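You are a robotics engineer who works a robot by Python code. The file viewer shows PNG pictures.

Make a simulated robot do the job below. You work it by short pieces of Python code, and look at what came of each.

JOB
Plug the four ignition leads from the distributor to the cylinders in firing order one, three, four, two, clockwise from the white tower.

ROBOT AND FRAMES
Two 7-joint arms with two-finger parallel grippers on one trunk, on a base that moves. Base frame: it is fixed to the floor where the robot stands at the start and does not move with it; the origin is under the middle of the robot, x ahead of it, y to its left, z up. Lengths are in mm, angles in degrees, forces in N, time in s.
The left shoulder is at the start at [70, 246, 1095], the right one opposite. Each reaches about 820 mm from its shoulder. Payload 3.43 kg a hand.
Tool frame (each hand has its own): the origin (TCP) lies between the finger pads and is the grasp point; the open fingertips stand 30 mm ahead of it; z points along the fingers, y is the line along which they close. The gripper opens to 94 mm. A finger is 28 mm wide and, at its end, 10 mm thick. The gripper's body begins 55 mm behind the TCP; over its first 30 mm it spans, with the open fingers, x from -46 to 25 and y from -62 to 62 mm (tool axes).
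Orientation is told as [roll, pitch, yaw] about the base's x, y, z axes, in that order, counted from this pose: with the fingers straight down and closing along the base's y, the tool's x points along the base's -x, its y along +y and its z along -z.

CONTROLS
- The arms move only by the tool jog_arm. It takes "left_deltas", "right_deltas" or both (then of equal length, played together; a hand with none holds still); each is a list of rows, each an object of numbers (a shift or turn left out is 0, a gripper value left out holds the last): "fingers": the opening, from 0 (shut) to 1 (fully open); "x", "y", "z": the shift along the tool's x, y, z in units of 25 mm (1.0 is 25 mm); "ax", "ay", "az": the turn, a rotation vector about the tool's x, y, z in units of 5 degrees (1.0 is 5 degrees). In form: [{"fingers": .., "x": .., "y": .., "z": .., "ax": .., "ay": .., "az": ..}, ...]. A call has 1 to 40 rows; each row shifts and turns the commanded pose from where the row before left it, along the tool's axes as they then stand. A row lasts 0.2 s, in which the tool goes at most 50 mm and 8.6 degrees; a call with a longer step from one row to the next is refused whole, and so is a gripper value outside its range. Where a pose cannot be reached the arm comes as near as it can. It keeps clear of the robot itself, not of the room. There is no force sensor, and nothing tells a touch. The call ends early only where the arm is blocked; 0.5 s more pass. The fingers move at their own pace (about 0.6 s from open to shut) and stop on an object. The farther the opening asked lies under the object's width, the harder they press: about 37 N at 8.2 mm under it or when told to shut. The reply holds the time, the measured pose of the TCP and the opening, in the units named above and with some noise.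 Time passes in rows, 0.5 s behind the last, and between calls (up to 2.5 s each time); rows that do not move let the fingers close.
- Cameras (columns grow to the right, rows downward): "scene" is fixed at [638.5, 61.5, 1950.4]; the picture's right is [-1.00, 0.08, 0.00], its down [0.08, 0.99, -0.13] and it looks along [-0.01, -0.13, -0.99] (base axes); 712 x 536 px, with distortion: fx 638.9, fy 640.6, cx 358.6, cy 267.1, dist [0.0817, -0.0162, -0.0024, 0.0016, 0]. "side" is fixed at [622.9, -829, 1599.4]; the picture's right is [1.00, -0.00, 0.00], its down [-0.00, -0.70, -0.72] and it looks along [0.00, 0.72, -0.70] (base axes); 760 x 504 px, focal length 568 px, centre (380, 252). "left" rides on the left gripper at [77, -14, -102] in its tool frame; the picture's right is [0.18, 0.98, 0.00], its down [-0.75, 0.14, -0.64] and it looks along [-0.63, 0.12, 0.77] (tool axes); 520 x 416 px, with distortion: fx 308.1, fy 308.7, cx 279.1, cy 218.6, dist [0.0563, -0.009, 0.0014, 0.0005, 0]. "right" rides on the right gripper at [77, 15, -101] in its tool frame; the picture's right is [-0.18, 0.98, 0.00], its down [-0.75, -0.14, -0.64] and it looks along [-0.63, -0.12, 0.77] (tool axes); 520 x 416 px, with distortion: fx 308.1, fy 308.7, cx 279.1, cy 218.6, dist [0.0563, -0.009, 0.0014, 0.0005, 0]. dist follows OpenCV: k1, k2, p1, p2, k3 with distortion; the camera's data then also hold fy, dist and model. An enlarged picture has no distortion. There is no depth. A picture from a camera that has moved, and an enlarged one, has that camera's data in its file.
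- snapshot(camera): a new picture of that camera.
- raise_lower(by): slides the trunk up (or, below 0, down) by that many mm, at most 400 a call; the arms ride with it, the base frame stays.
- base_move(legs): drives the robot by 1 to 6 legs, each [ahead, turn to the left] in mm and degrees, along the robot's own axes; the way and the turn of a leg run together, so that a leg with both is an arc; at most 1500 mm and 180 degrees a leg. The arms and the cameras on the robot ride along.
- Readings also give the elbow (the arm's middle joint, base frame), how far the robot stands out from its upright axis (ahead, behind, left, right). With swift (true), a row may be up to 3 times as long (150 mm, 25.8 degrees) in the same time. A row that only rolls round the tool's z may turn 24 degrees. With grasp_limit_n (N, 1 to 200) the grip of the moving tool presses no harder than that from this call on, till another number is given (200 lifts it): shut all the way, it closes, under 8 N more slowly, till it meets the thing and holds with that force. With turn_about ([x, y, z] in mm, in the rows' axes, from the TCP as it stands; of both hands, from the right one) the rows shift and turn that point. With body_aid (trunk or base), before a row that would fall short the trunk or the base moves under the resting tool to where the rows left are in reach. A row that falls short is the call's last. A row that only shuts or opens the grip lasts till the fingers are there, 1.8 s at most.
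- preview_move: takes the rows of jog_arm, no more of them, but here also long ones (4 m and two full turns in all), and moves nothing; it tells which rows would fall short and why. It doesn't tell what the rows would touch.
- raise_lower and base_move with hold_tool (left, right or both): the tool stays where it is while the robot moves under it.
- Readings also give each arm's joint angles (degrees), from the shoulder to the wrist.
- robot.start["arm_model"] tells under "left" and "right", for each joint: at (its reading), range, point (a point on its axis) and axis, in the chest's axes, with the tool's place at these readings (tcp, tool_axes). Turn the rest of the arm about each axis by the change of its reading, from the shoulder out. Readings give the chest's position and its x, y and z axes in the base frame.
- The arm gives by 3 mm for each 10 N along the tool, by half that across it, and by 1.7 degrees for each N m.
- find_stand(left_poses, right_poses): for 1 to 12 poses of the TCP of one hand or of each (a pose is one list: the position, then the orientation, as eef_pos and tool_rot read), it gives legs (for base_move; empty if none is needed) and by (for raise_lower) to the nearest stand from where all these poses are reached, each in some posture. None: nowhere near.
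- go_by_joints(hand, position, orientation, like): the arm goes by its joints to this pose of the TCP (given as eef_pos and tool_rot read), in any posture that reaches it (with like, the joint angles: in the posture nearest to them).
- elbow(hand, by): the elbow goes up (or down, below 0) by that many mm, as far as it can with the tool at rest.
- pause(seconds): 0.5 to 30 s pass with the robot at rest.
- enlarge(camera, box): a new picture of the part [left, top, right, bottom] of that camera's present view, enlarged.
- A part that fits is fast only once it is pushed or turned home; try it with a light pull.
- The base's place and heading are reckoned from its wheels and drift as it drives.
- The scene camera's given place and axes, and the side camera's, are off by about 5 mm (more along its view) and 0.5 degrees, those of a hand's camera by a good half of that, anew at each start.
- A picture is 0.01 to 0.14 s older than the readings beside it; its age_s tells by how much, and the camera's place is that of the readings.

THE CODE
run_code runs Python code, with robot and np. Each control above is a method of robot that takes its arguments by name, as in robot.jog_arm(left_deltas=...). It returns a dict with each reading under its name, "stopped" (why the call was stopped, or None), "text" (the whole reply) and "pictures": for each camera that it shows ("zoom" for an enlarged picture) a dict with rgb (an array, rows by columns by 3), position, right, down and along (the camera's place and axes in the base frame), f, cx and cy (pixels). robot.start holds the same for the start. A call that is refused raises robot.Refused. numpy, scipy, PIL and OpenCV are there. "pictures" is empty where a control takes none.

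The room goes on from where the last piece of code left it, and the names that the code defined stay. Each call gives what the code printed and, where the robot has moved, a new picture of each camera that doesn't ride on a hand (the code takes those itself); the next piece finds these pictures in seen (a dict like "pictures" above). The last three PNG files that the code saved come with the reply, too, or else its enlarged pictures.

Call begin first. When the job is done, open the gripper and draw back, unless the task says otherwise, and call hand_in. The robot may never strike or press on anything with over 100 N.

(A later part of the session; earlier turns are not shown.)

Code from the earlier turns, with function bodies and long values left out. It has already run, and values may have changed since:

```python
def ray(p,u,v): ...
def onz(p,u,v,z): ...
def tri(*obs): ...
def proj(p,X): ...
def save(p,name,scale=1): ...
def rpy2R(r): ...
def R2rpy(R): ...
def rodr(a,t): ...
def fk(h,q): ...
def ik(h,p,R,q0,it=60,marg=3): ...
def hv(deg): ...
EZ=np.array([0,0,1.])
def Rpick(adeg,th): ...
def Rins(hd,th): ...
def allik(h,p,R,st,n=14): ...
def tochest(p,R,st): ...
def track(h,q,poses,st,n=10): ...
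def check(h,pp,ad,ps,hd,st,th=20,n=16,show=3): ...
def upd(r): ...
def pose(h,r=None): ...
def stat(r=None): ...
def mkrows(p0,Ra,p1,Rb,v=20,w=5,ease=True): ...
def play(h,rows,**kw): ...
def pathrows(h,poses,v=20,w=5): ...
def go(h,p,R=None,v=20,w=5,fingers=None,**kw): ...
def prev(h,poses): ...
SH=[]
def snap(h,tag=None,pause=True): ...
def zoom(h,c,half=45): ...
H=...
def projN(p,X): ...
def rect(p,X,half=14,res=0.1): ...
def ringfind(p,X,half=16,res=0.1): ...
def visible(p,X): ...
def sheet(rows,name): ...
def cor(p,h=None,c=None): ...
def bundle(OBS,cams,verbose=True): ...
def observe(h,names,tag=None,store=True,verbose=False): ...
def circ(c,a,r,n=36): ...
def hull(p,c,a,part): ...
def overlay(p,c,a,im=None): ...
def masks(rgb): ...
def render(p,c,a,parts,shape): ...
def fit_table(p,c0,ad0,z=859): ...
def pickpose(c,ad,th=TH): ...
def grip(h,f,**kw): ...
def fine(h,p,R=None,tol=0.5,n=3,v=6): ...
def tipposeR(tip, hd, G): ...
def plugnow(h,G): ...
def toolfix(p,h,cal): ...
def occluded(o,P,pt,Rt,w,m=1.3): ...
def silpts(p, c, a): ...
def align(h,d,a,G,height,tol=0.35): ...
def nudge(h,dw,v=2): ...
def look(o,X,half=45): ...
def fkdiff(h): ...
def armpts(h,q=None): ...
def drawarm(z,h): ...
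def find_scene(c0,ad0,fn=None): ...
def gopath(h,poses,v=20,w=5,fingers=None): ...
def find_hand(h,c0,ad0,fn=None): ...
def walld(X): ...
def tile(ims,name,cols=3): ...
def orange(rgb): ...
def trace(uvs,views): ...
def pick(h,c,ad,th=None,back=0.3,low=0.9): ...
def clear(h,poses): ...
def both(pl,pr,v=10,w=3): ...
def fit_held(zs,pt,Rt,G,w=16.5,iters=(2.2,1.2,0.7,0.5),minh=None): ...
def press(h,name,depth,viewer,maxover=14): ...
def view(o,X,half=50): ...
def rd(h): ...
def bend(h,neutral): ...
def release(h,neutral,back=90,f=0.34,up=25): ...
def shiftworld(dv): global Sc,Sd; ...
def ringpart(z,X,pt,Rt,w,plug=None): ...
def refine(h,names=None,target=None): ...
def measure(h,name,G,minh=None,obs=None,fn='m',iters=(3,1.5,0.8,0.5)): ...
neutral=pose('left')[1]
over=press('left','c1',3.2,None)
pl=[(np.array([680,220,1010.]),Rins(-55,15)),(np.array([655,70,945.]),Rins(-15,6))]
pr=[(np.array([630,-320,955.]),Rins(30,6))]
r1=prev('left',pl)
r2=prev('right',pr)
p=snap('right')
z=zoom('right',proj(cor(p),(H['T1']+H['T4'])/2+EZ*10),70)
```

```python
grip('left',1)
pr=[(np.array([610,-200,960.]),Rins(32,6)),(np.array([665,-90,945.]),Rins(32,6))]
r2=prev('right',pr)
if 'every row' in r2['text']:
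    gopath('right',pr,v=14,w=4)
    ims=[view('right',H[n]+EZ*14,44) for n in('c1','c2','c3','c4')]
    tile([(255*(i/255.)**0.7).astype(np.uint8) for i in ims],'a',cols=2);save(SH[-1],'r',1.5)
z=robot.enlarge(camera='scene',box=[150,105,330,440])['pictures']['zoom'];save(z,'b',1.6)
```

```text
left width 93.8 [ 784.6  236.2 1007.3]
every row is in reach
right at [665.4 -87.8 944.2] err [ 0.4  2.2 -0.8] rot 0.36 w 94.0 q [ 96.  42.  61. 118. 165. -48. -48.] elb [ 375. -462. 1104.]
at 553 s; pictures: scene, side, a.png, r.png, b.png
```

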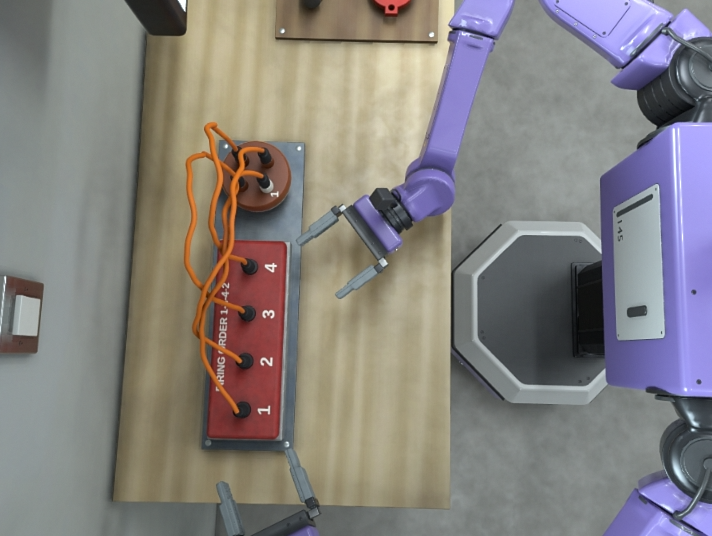

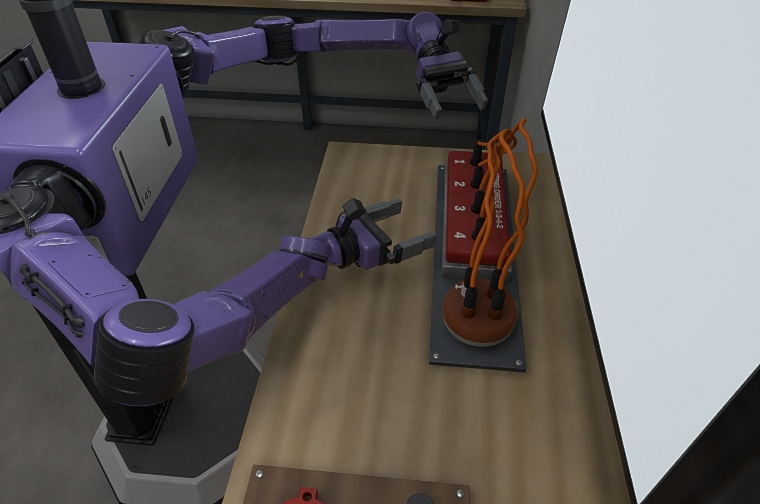

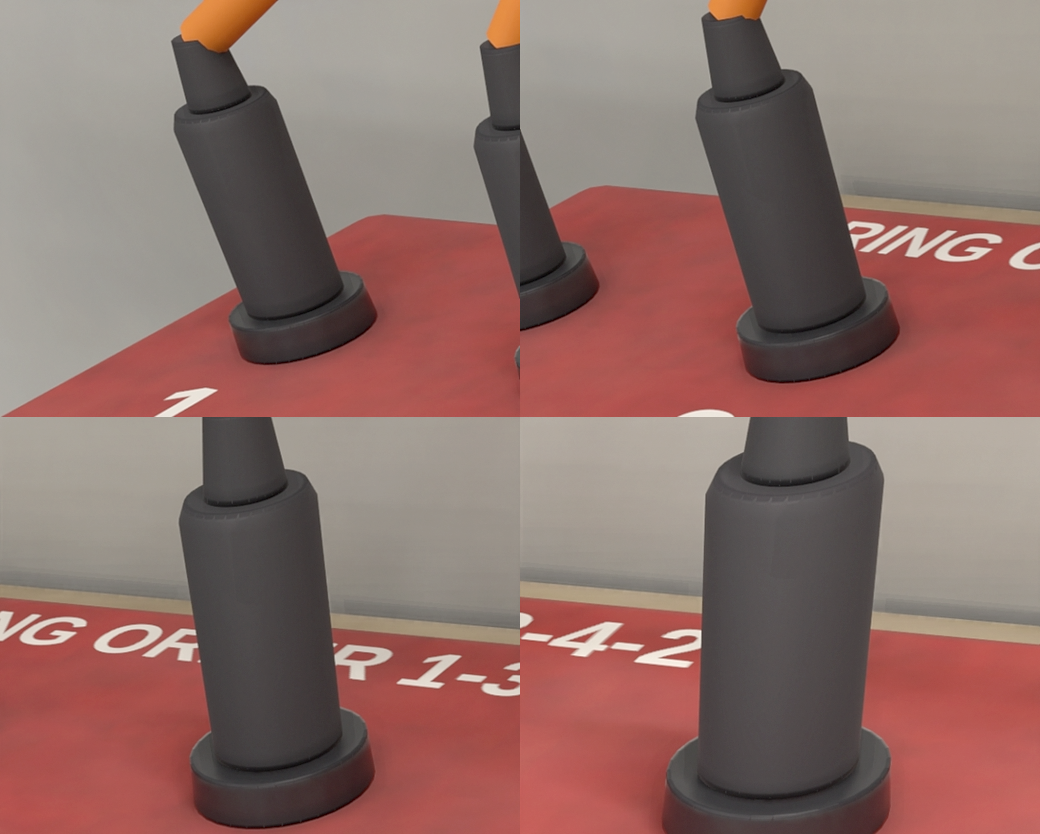

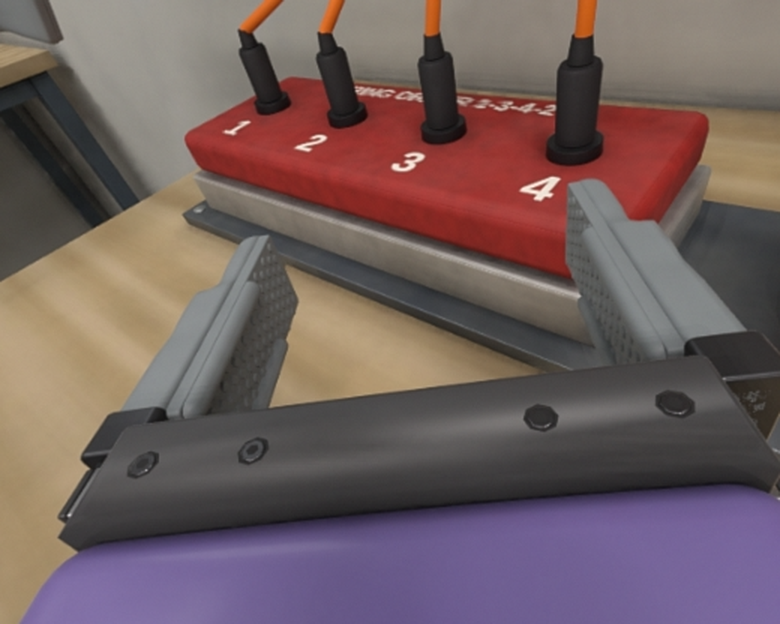

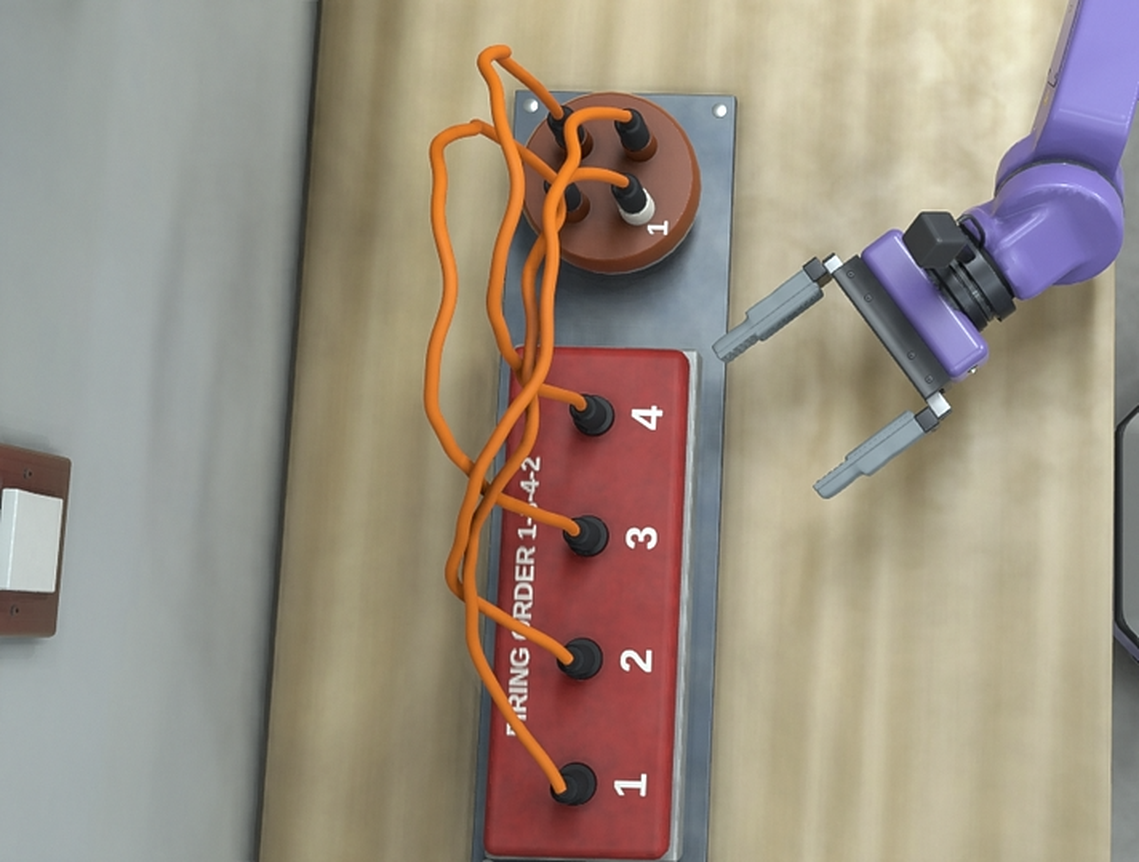

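```python
pr=[(np.array([600,-200,1000.]),Rins(35,15)),(np.array([570,-310,1080.]),Rins(45,30))]
pl=[(np.array([680,290,1090.]),Rins(-65,30))]
if 'every row' in prev('right',pr)['text']: gopath('right',pr,v=14,w=4)
if 'every row' in prev('left',pl)['text']: gopath('left',pl,v=14,w=4)
upd(robot.pause(seconds=8));stat()
za=robot.enlarge(camera='side',box=[400,100,600,350])['pictures']['zoom'];save(za,'a',1.6)
```

```text
right hand would fall short: row 8 (row 8: joint 1 at its end (1 is at the shoulder); short by 31.0 mm and 4.0 degrees; another posture of the arm reaches the last pose; with body_aid the robot looks for a place from which the rows are in reach)
every row is in reach
left at [ 680.4  289.8 1092.1] err [ 0.4 -0.2  2.1] rot 0.39 w 93.8 q [ 75.  84. 121.  96. 113.  77. -73.] elb [ 292.  504. 1098.]
left [679.1, 289.3, 1091.0] [-0.4, 59.7, 114.7] 93.8 [74.8, 84.5, 121.2, 96.1, 113.3, 77.1, -73.5] [293.0, 506.0, 1093.7]
right [666.4, -88.6, 944.8] [2.1, 84.0, -146.1] 94.0 [95.8, 42.7, 61.5, 117.9, 164.9, -47.5, -48.1] [371.9, -468.3, 1102.6]
base [116.6, -14.1, -5.6] chest [116.7, -12.6, 1092.6] stopped None t 564.3
at 564 s; pictures: scene, side, a.png
```

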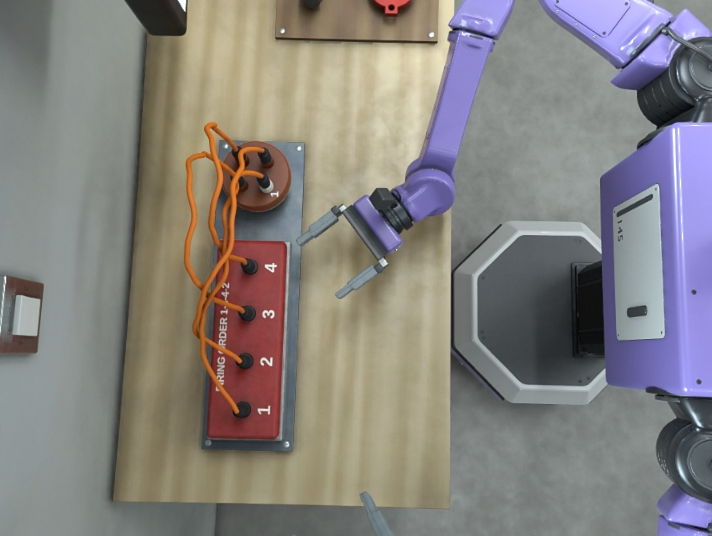

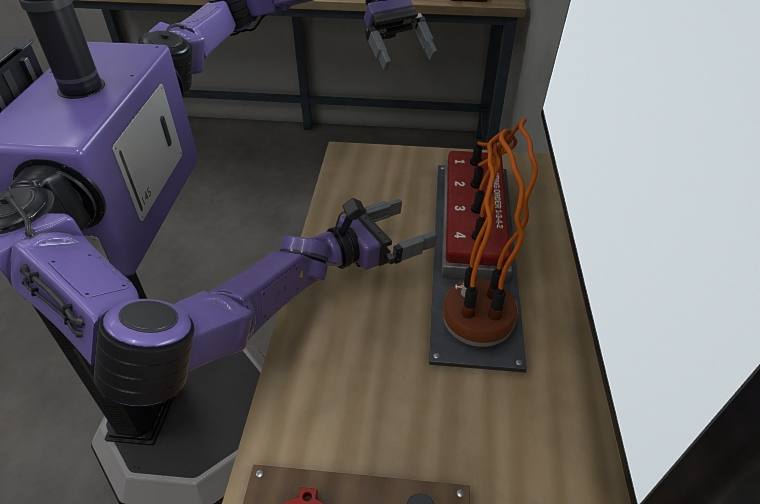

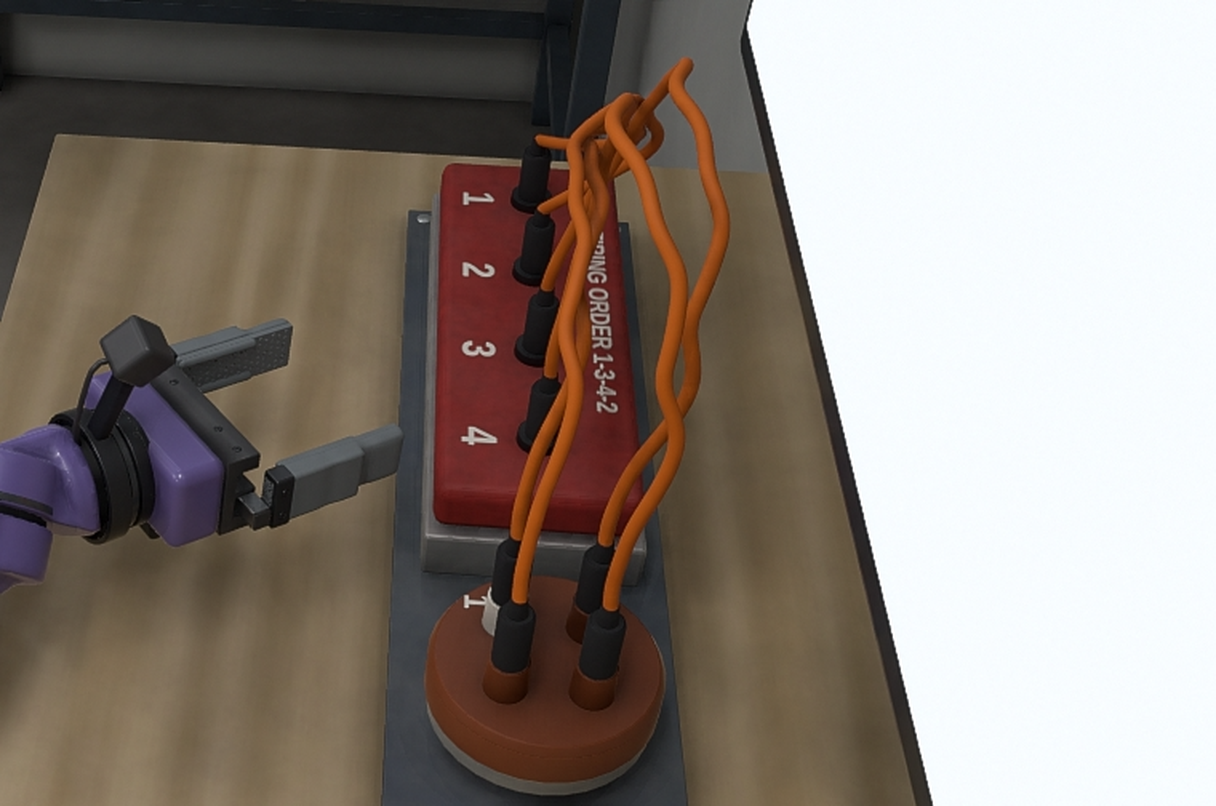

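```python
upd(robot.raise_lower(by=90));upd(robot.base_move(legs=[[-115,0]]));upd(robot.pause(seconds=4));stat()
za=robot.enlarge(camera='scene',box=[150,105,330,440])['pictures']['zoom'];save(za,'a',1.4)
```

```text
left [564.5, 301.6, 1182.3] [-0.4, 59.8, 114.8] 93.8 [71.4, 84.4, 124.6, 96.2, 113.0, 77.1, -73.4] [179.7, 517.2, 1185.4]
right [550.7, -76.5, 1035.5] [2.1, 84.1, -146.0] 94.0 [95.3, 42.7, 61.6, 117.6, 164.2, -47.4, -47.8] [258.8, -450.0, 1191.6]
base [0.8, -4.9, -5.7] chest [0.6, -2.3, 1183.3] stopped None t 571.9
at 572 s; pictures: scene, side, a.png
```

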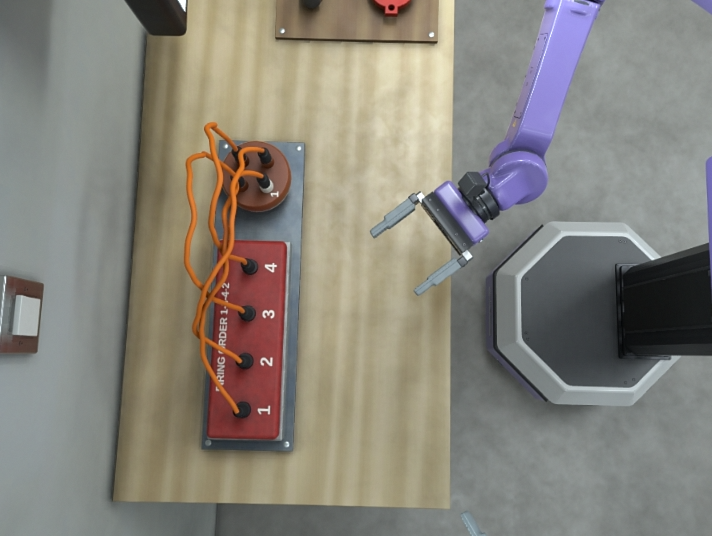

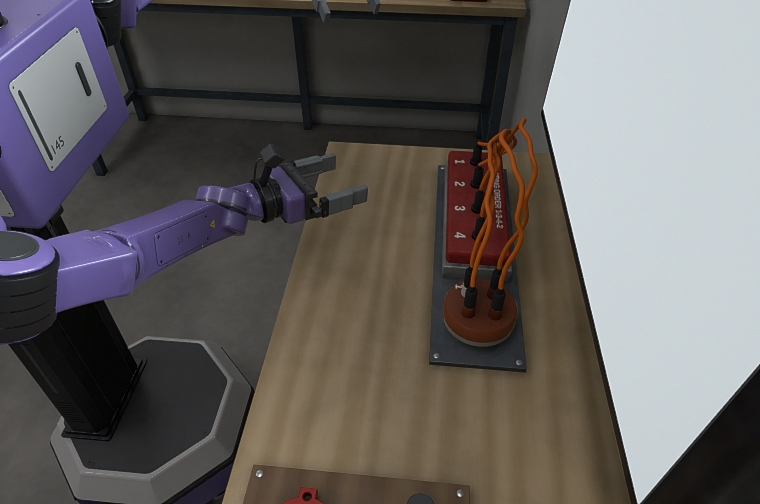

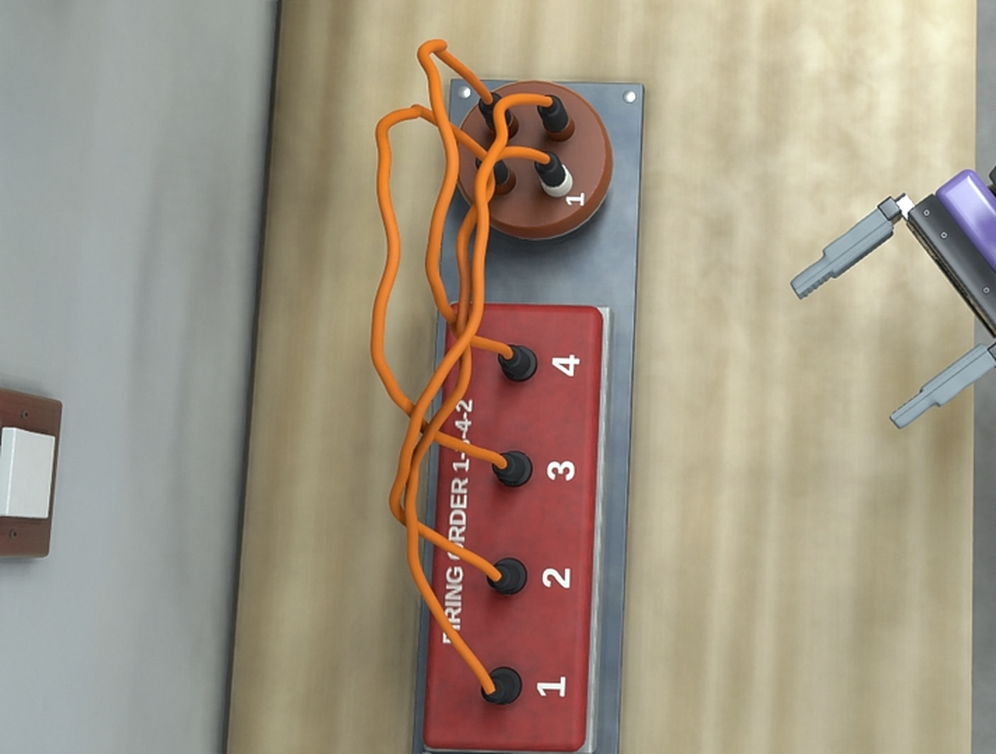

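Request:
hand_in()

```text
Handed in.
```

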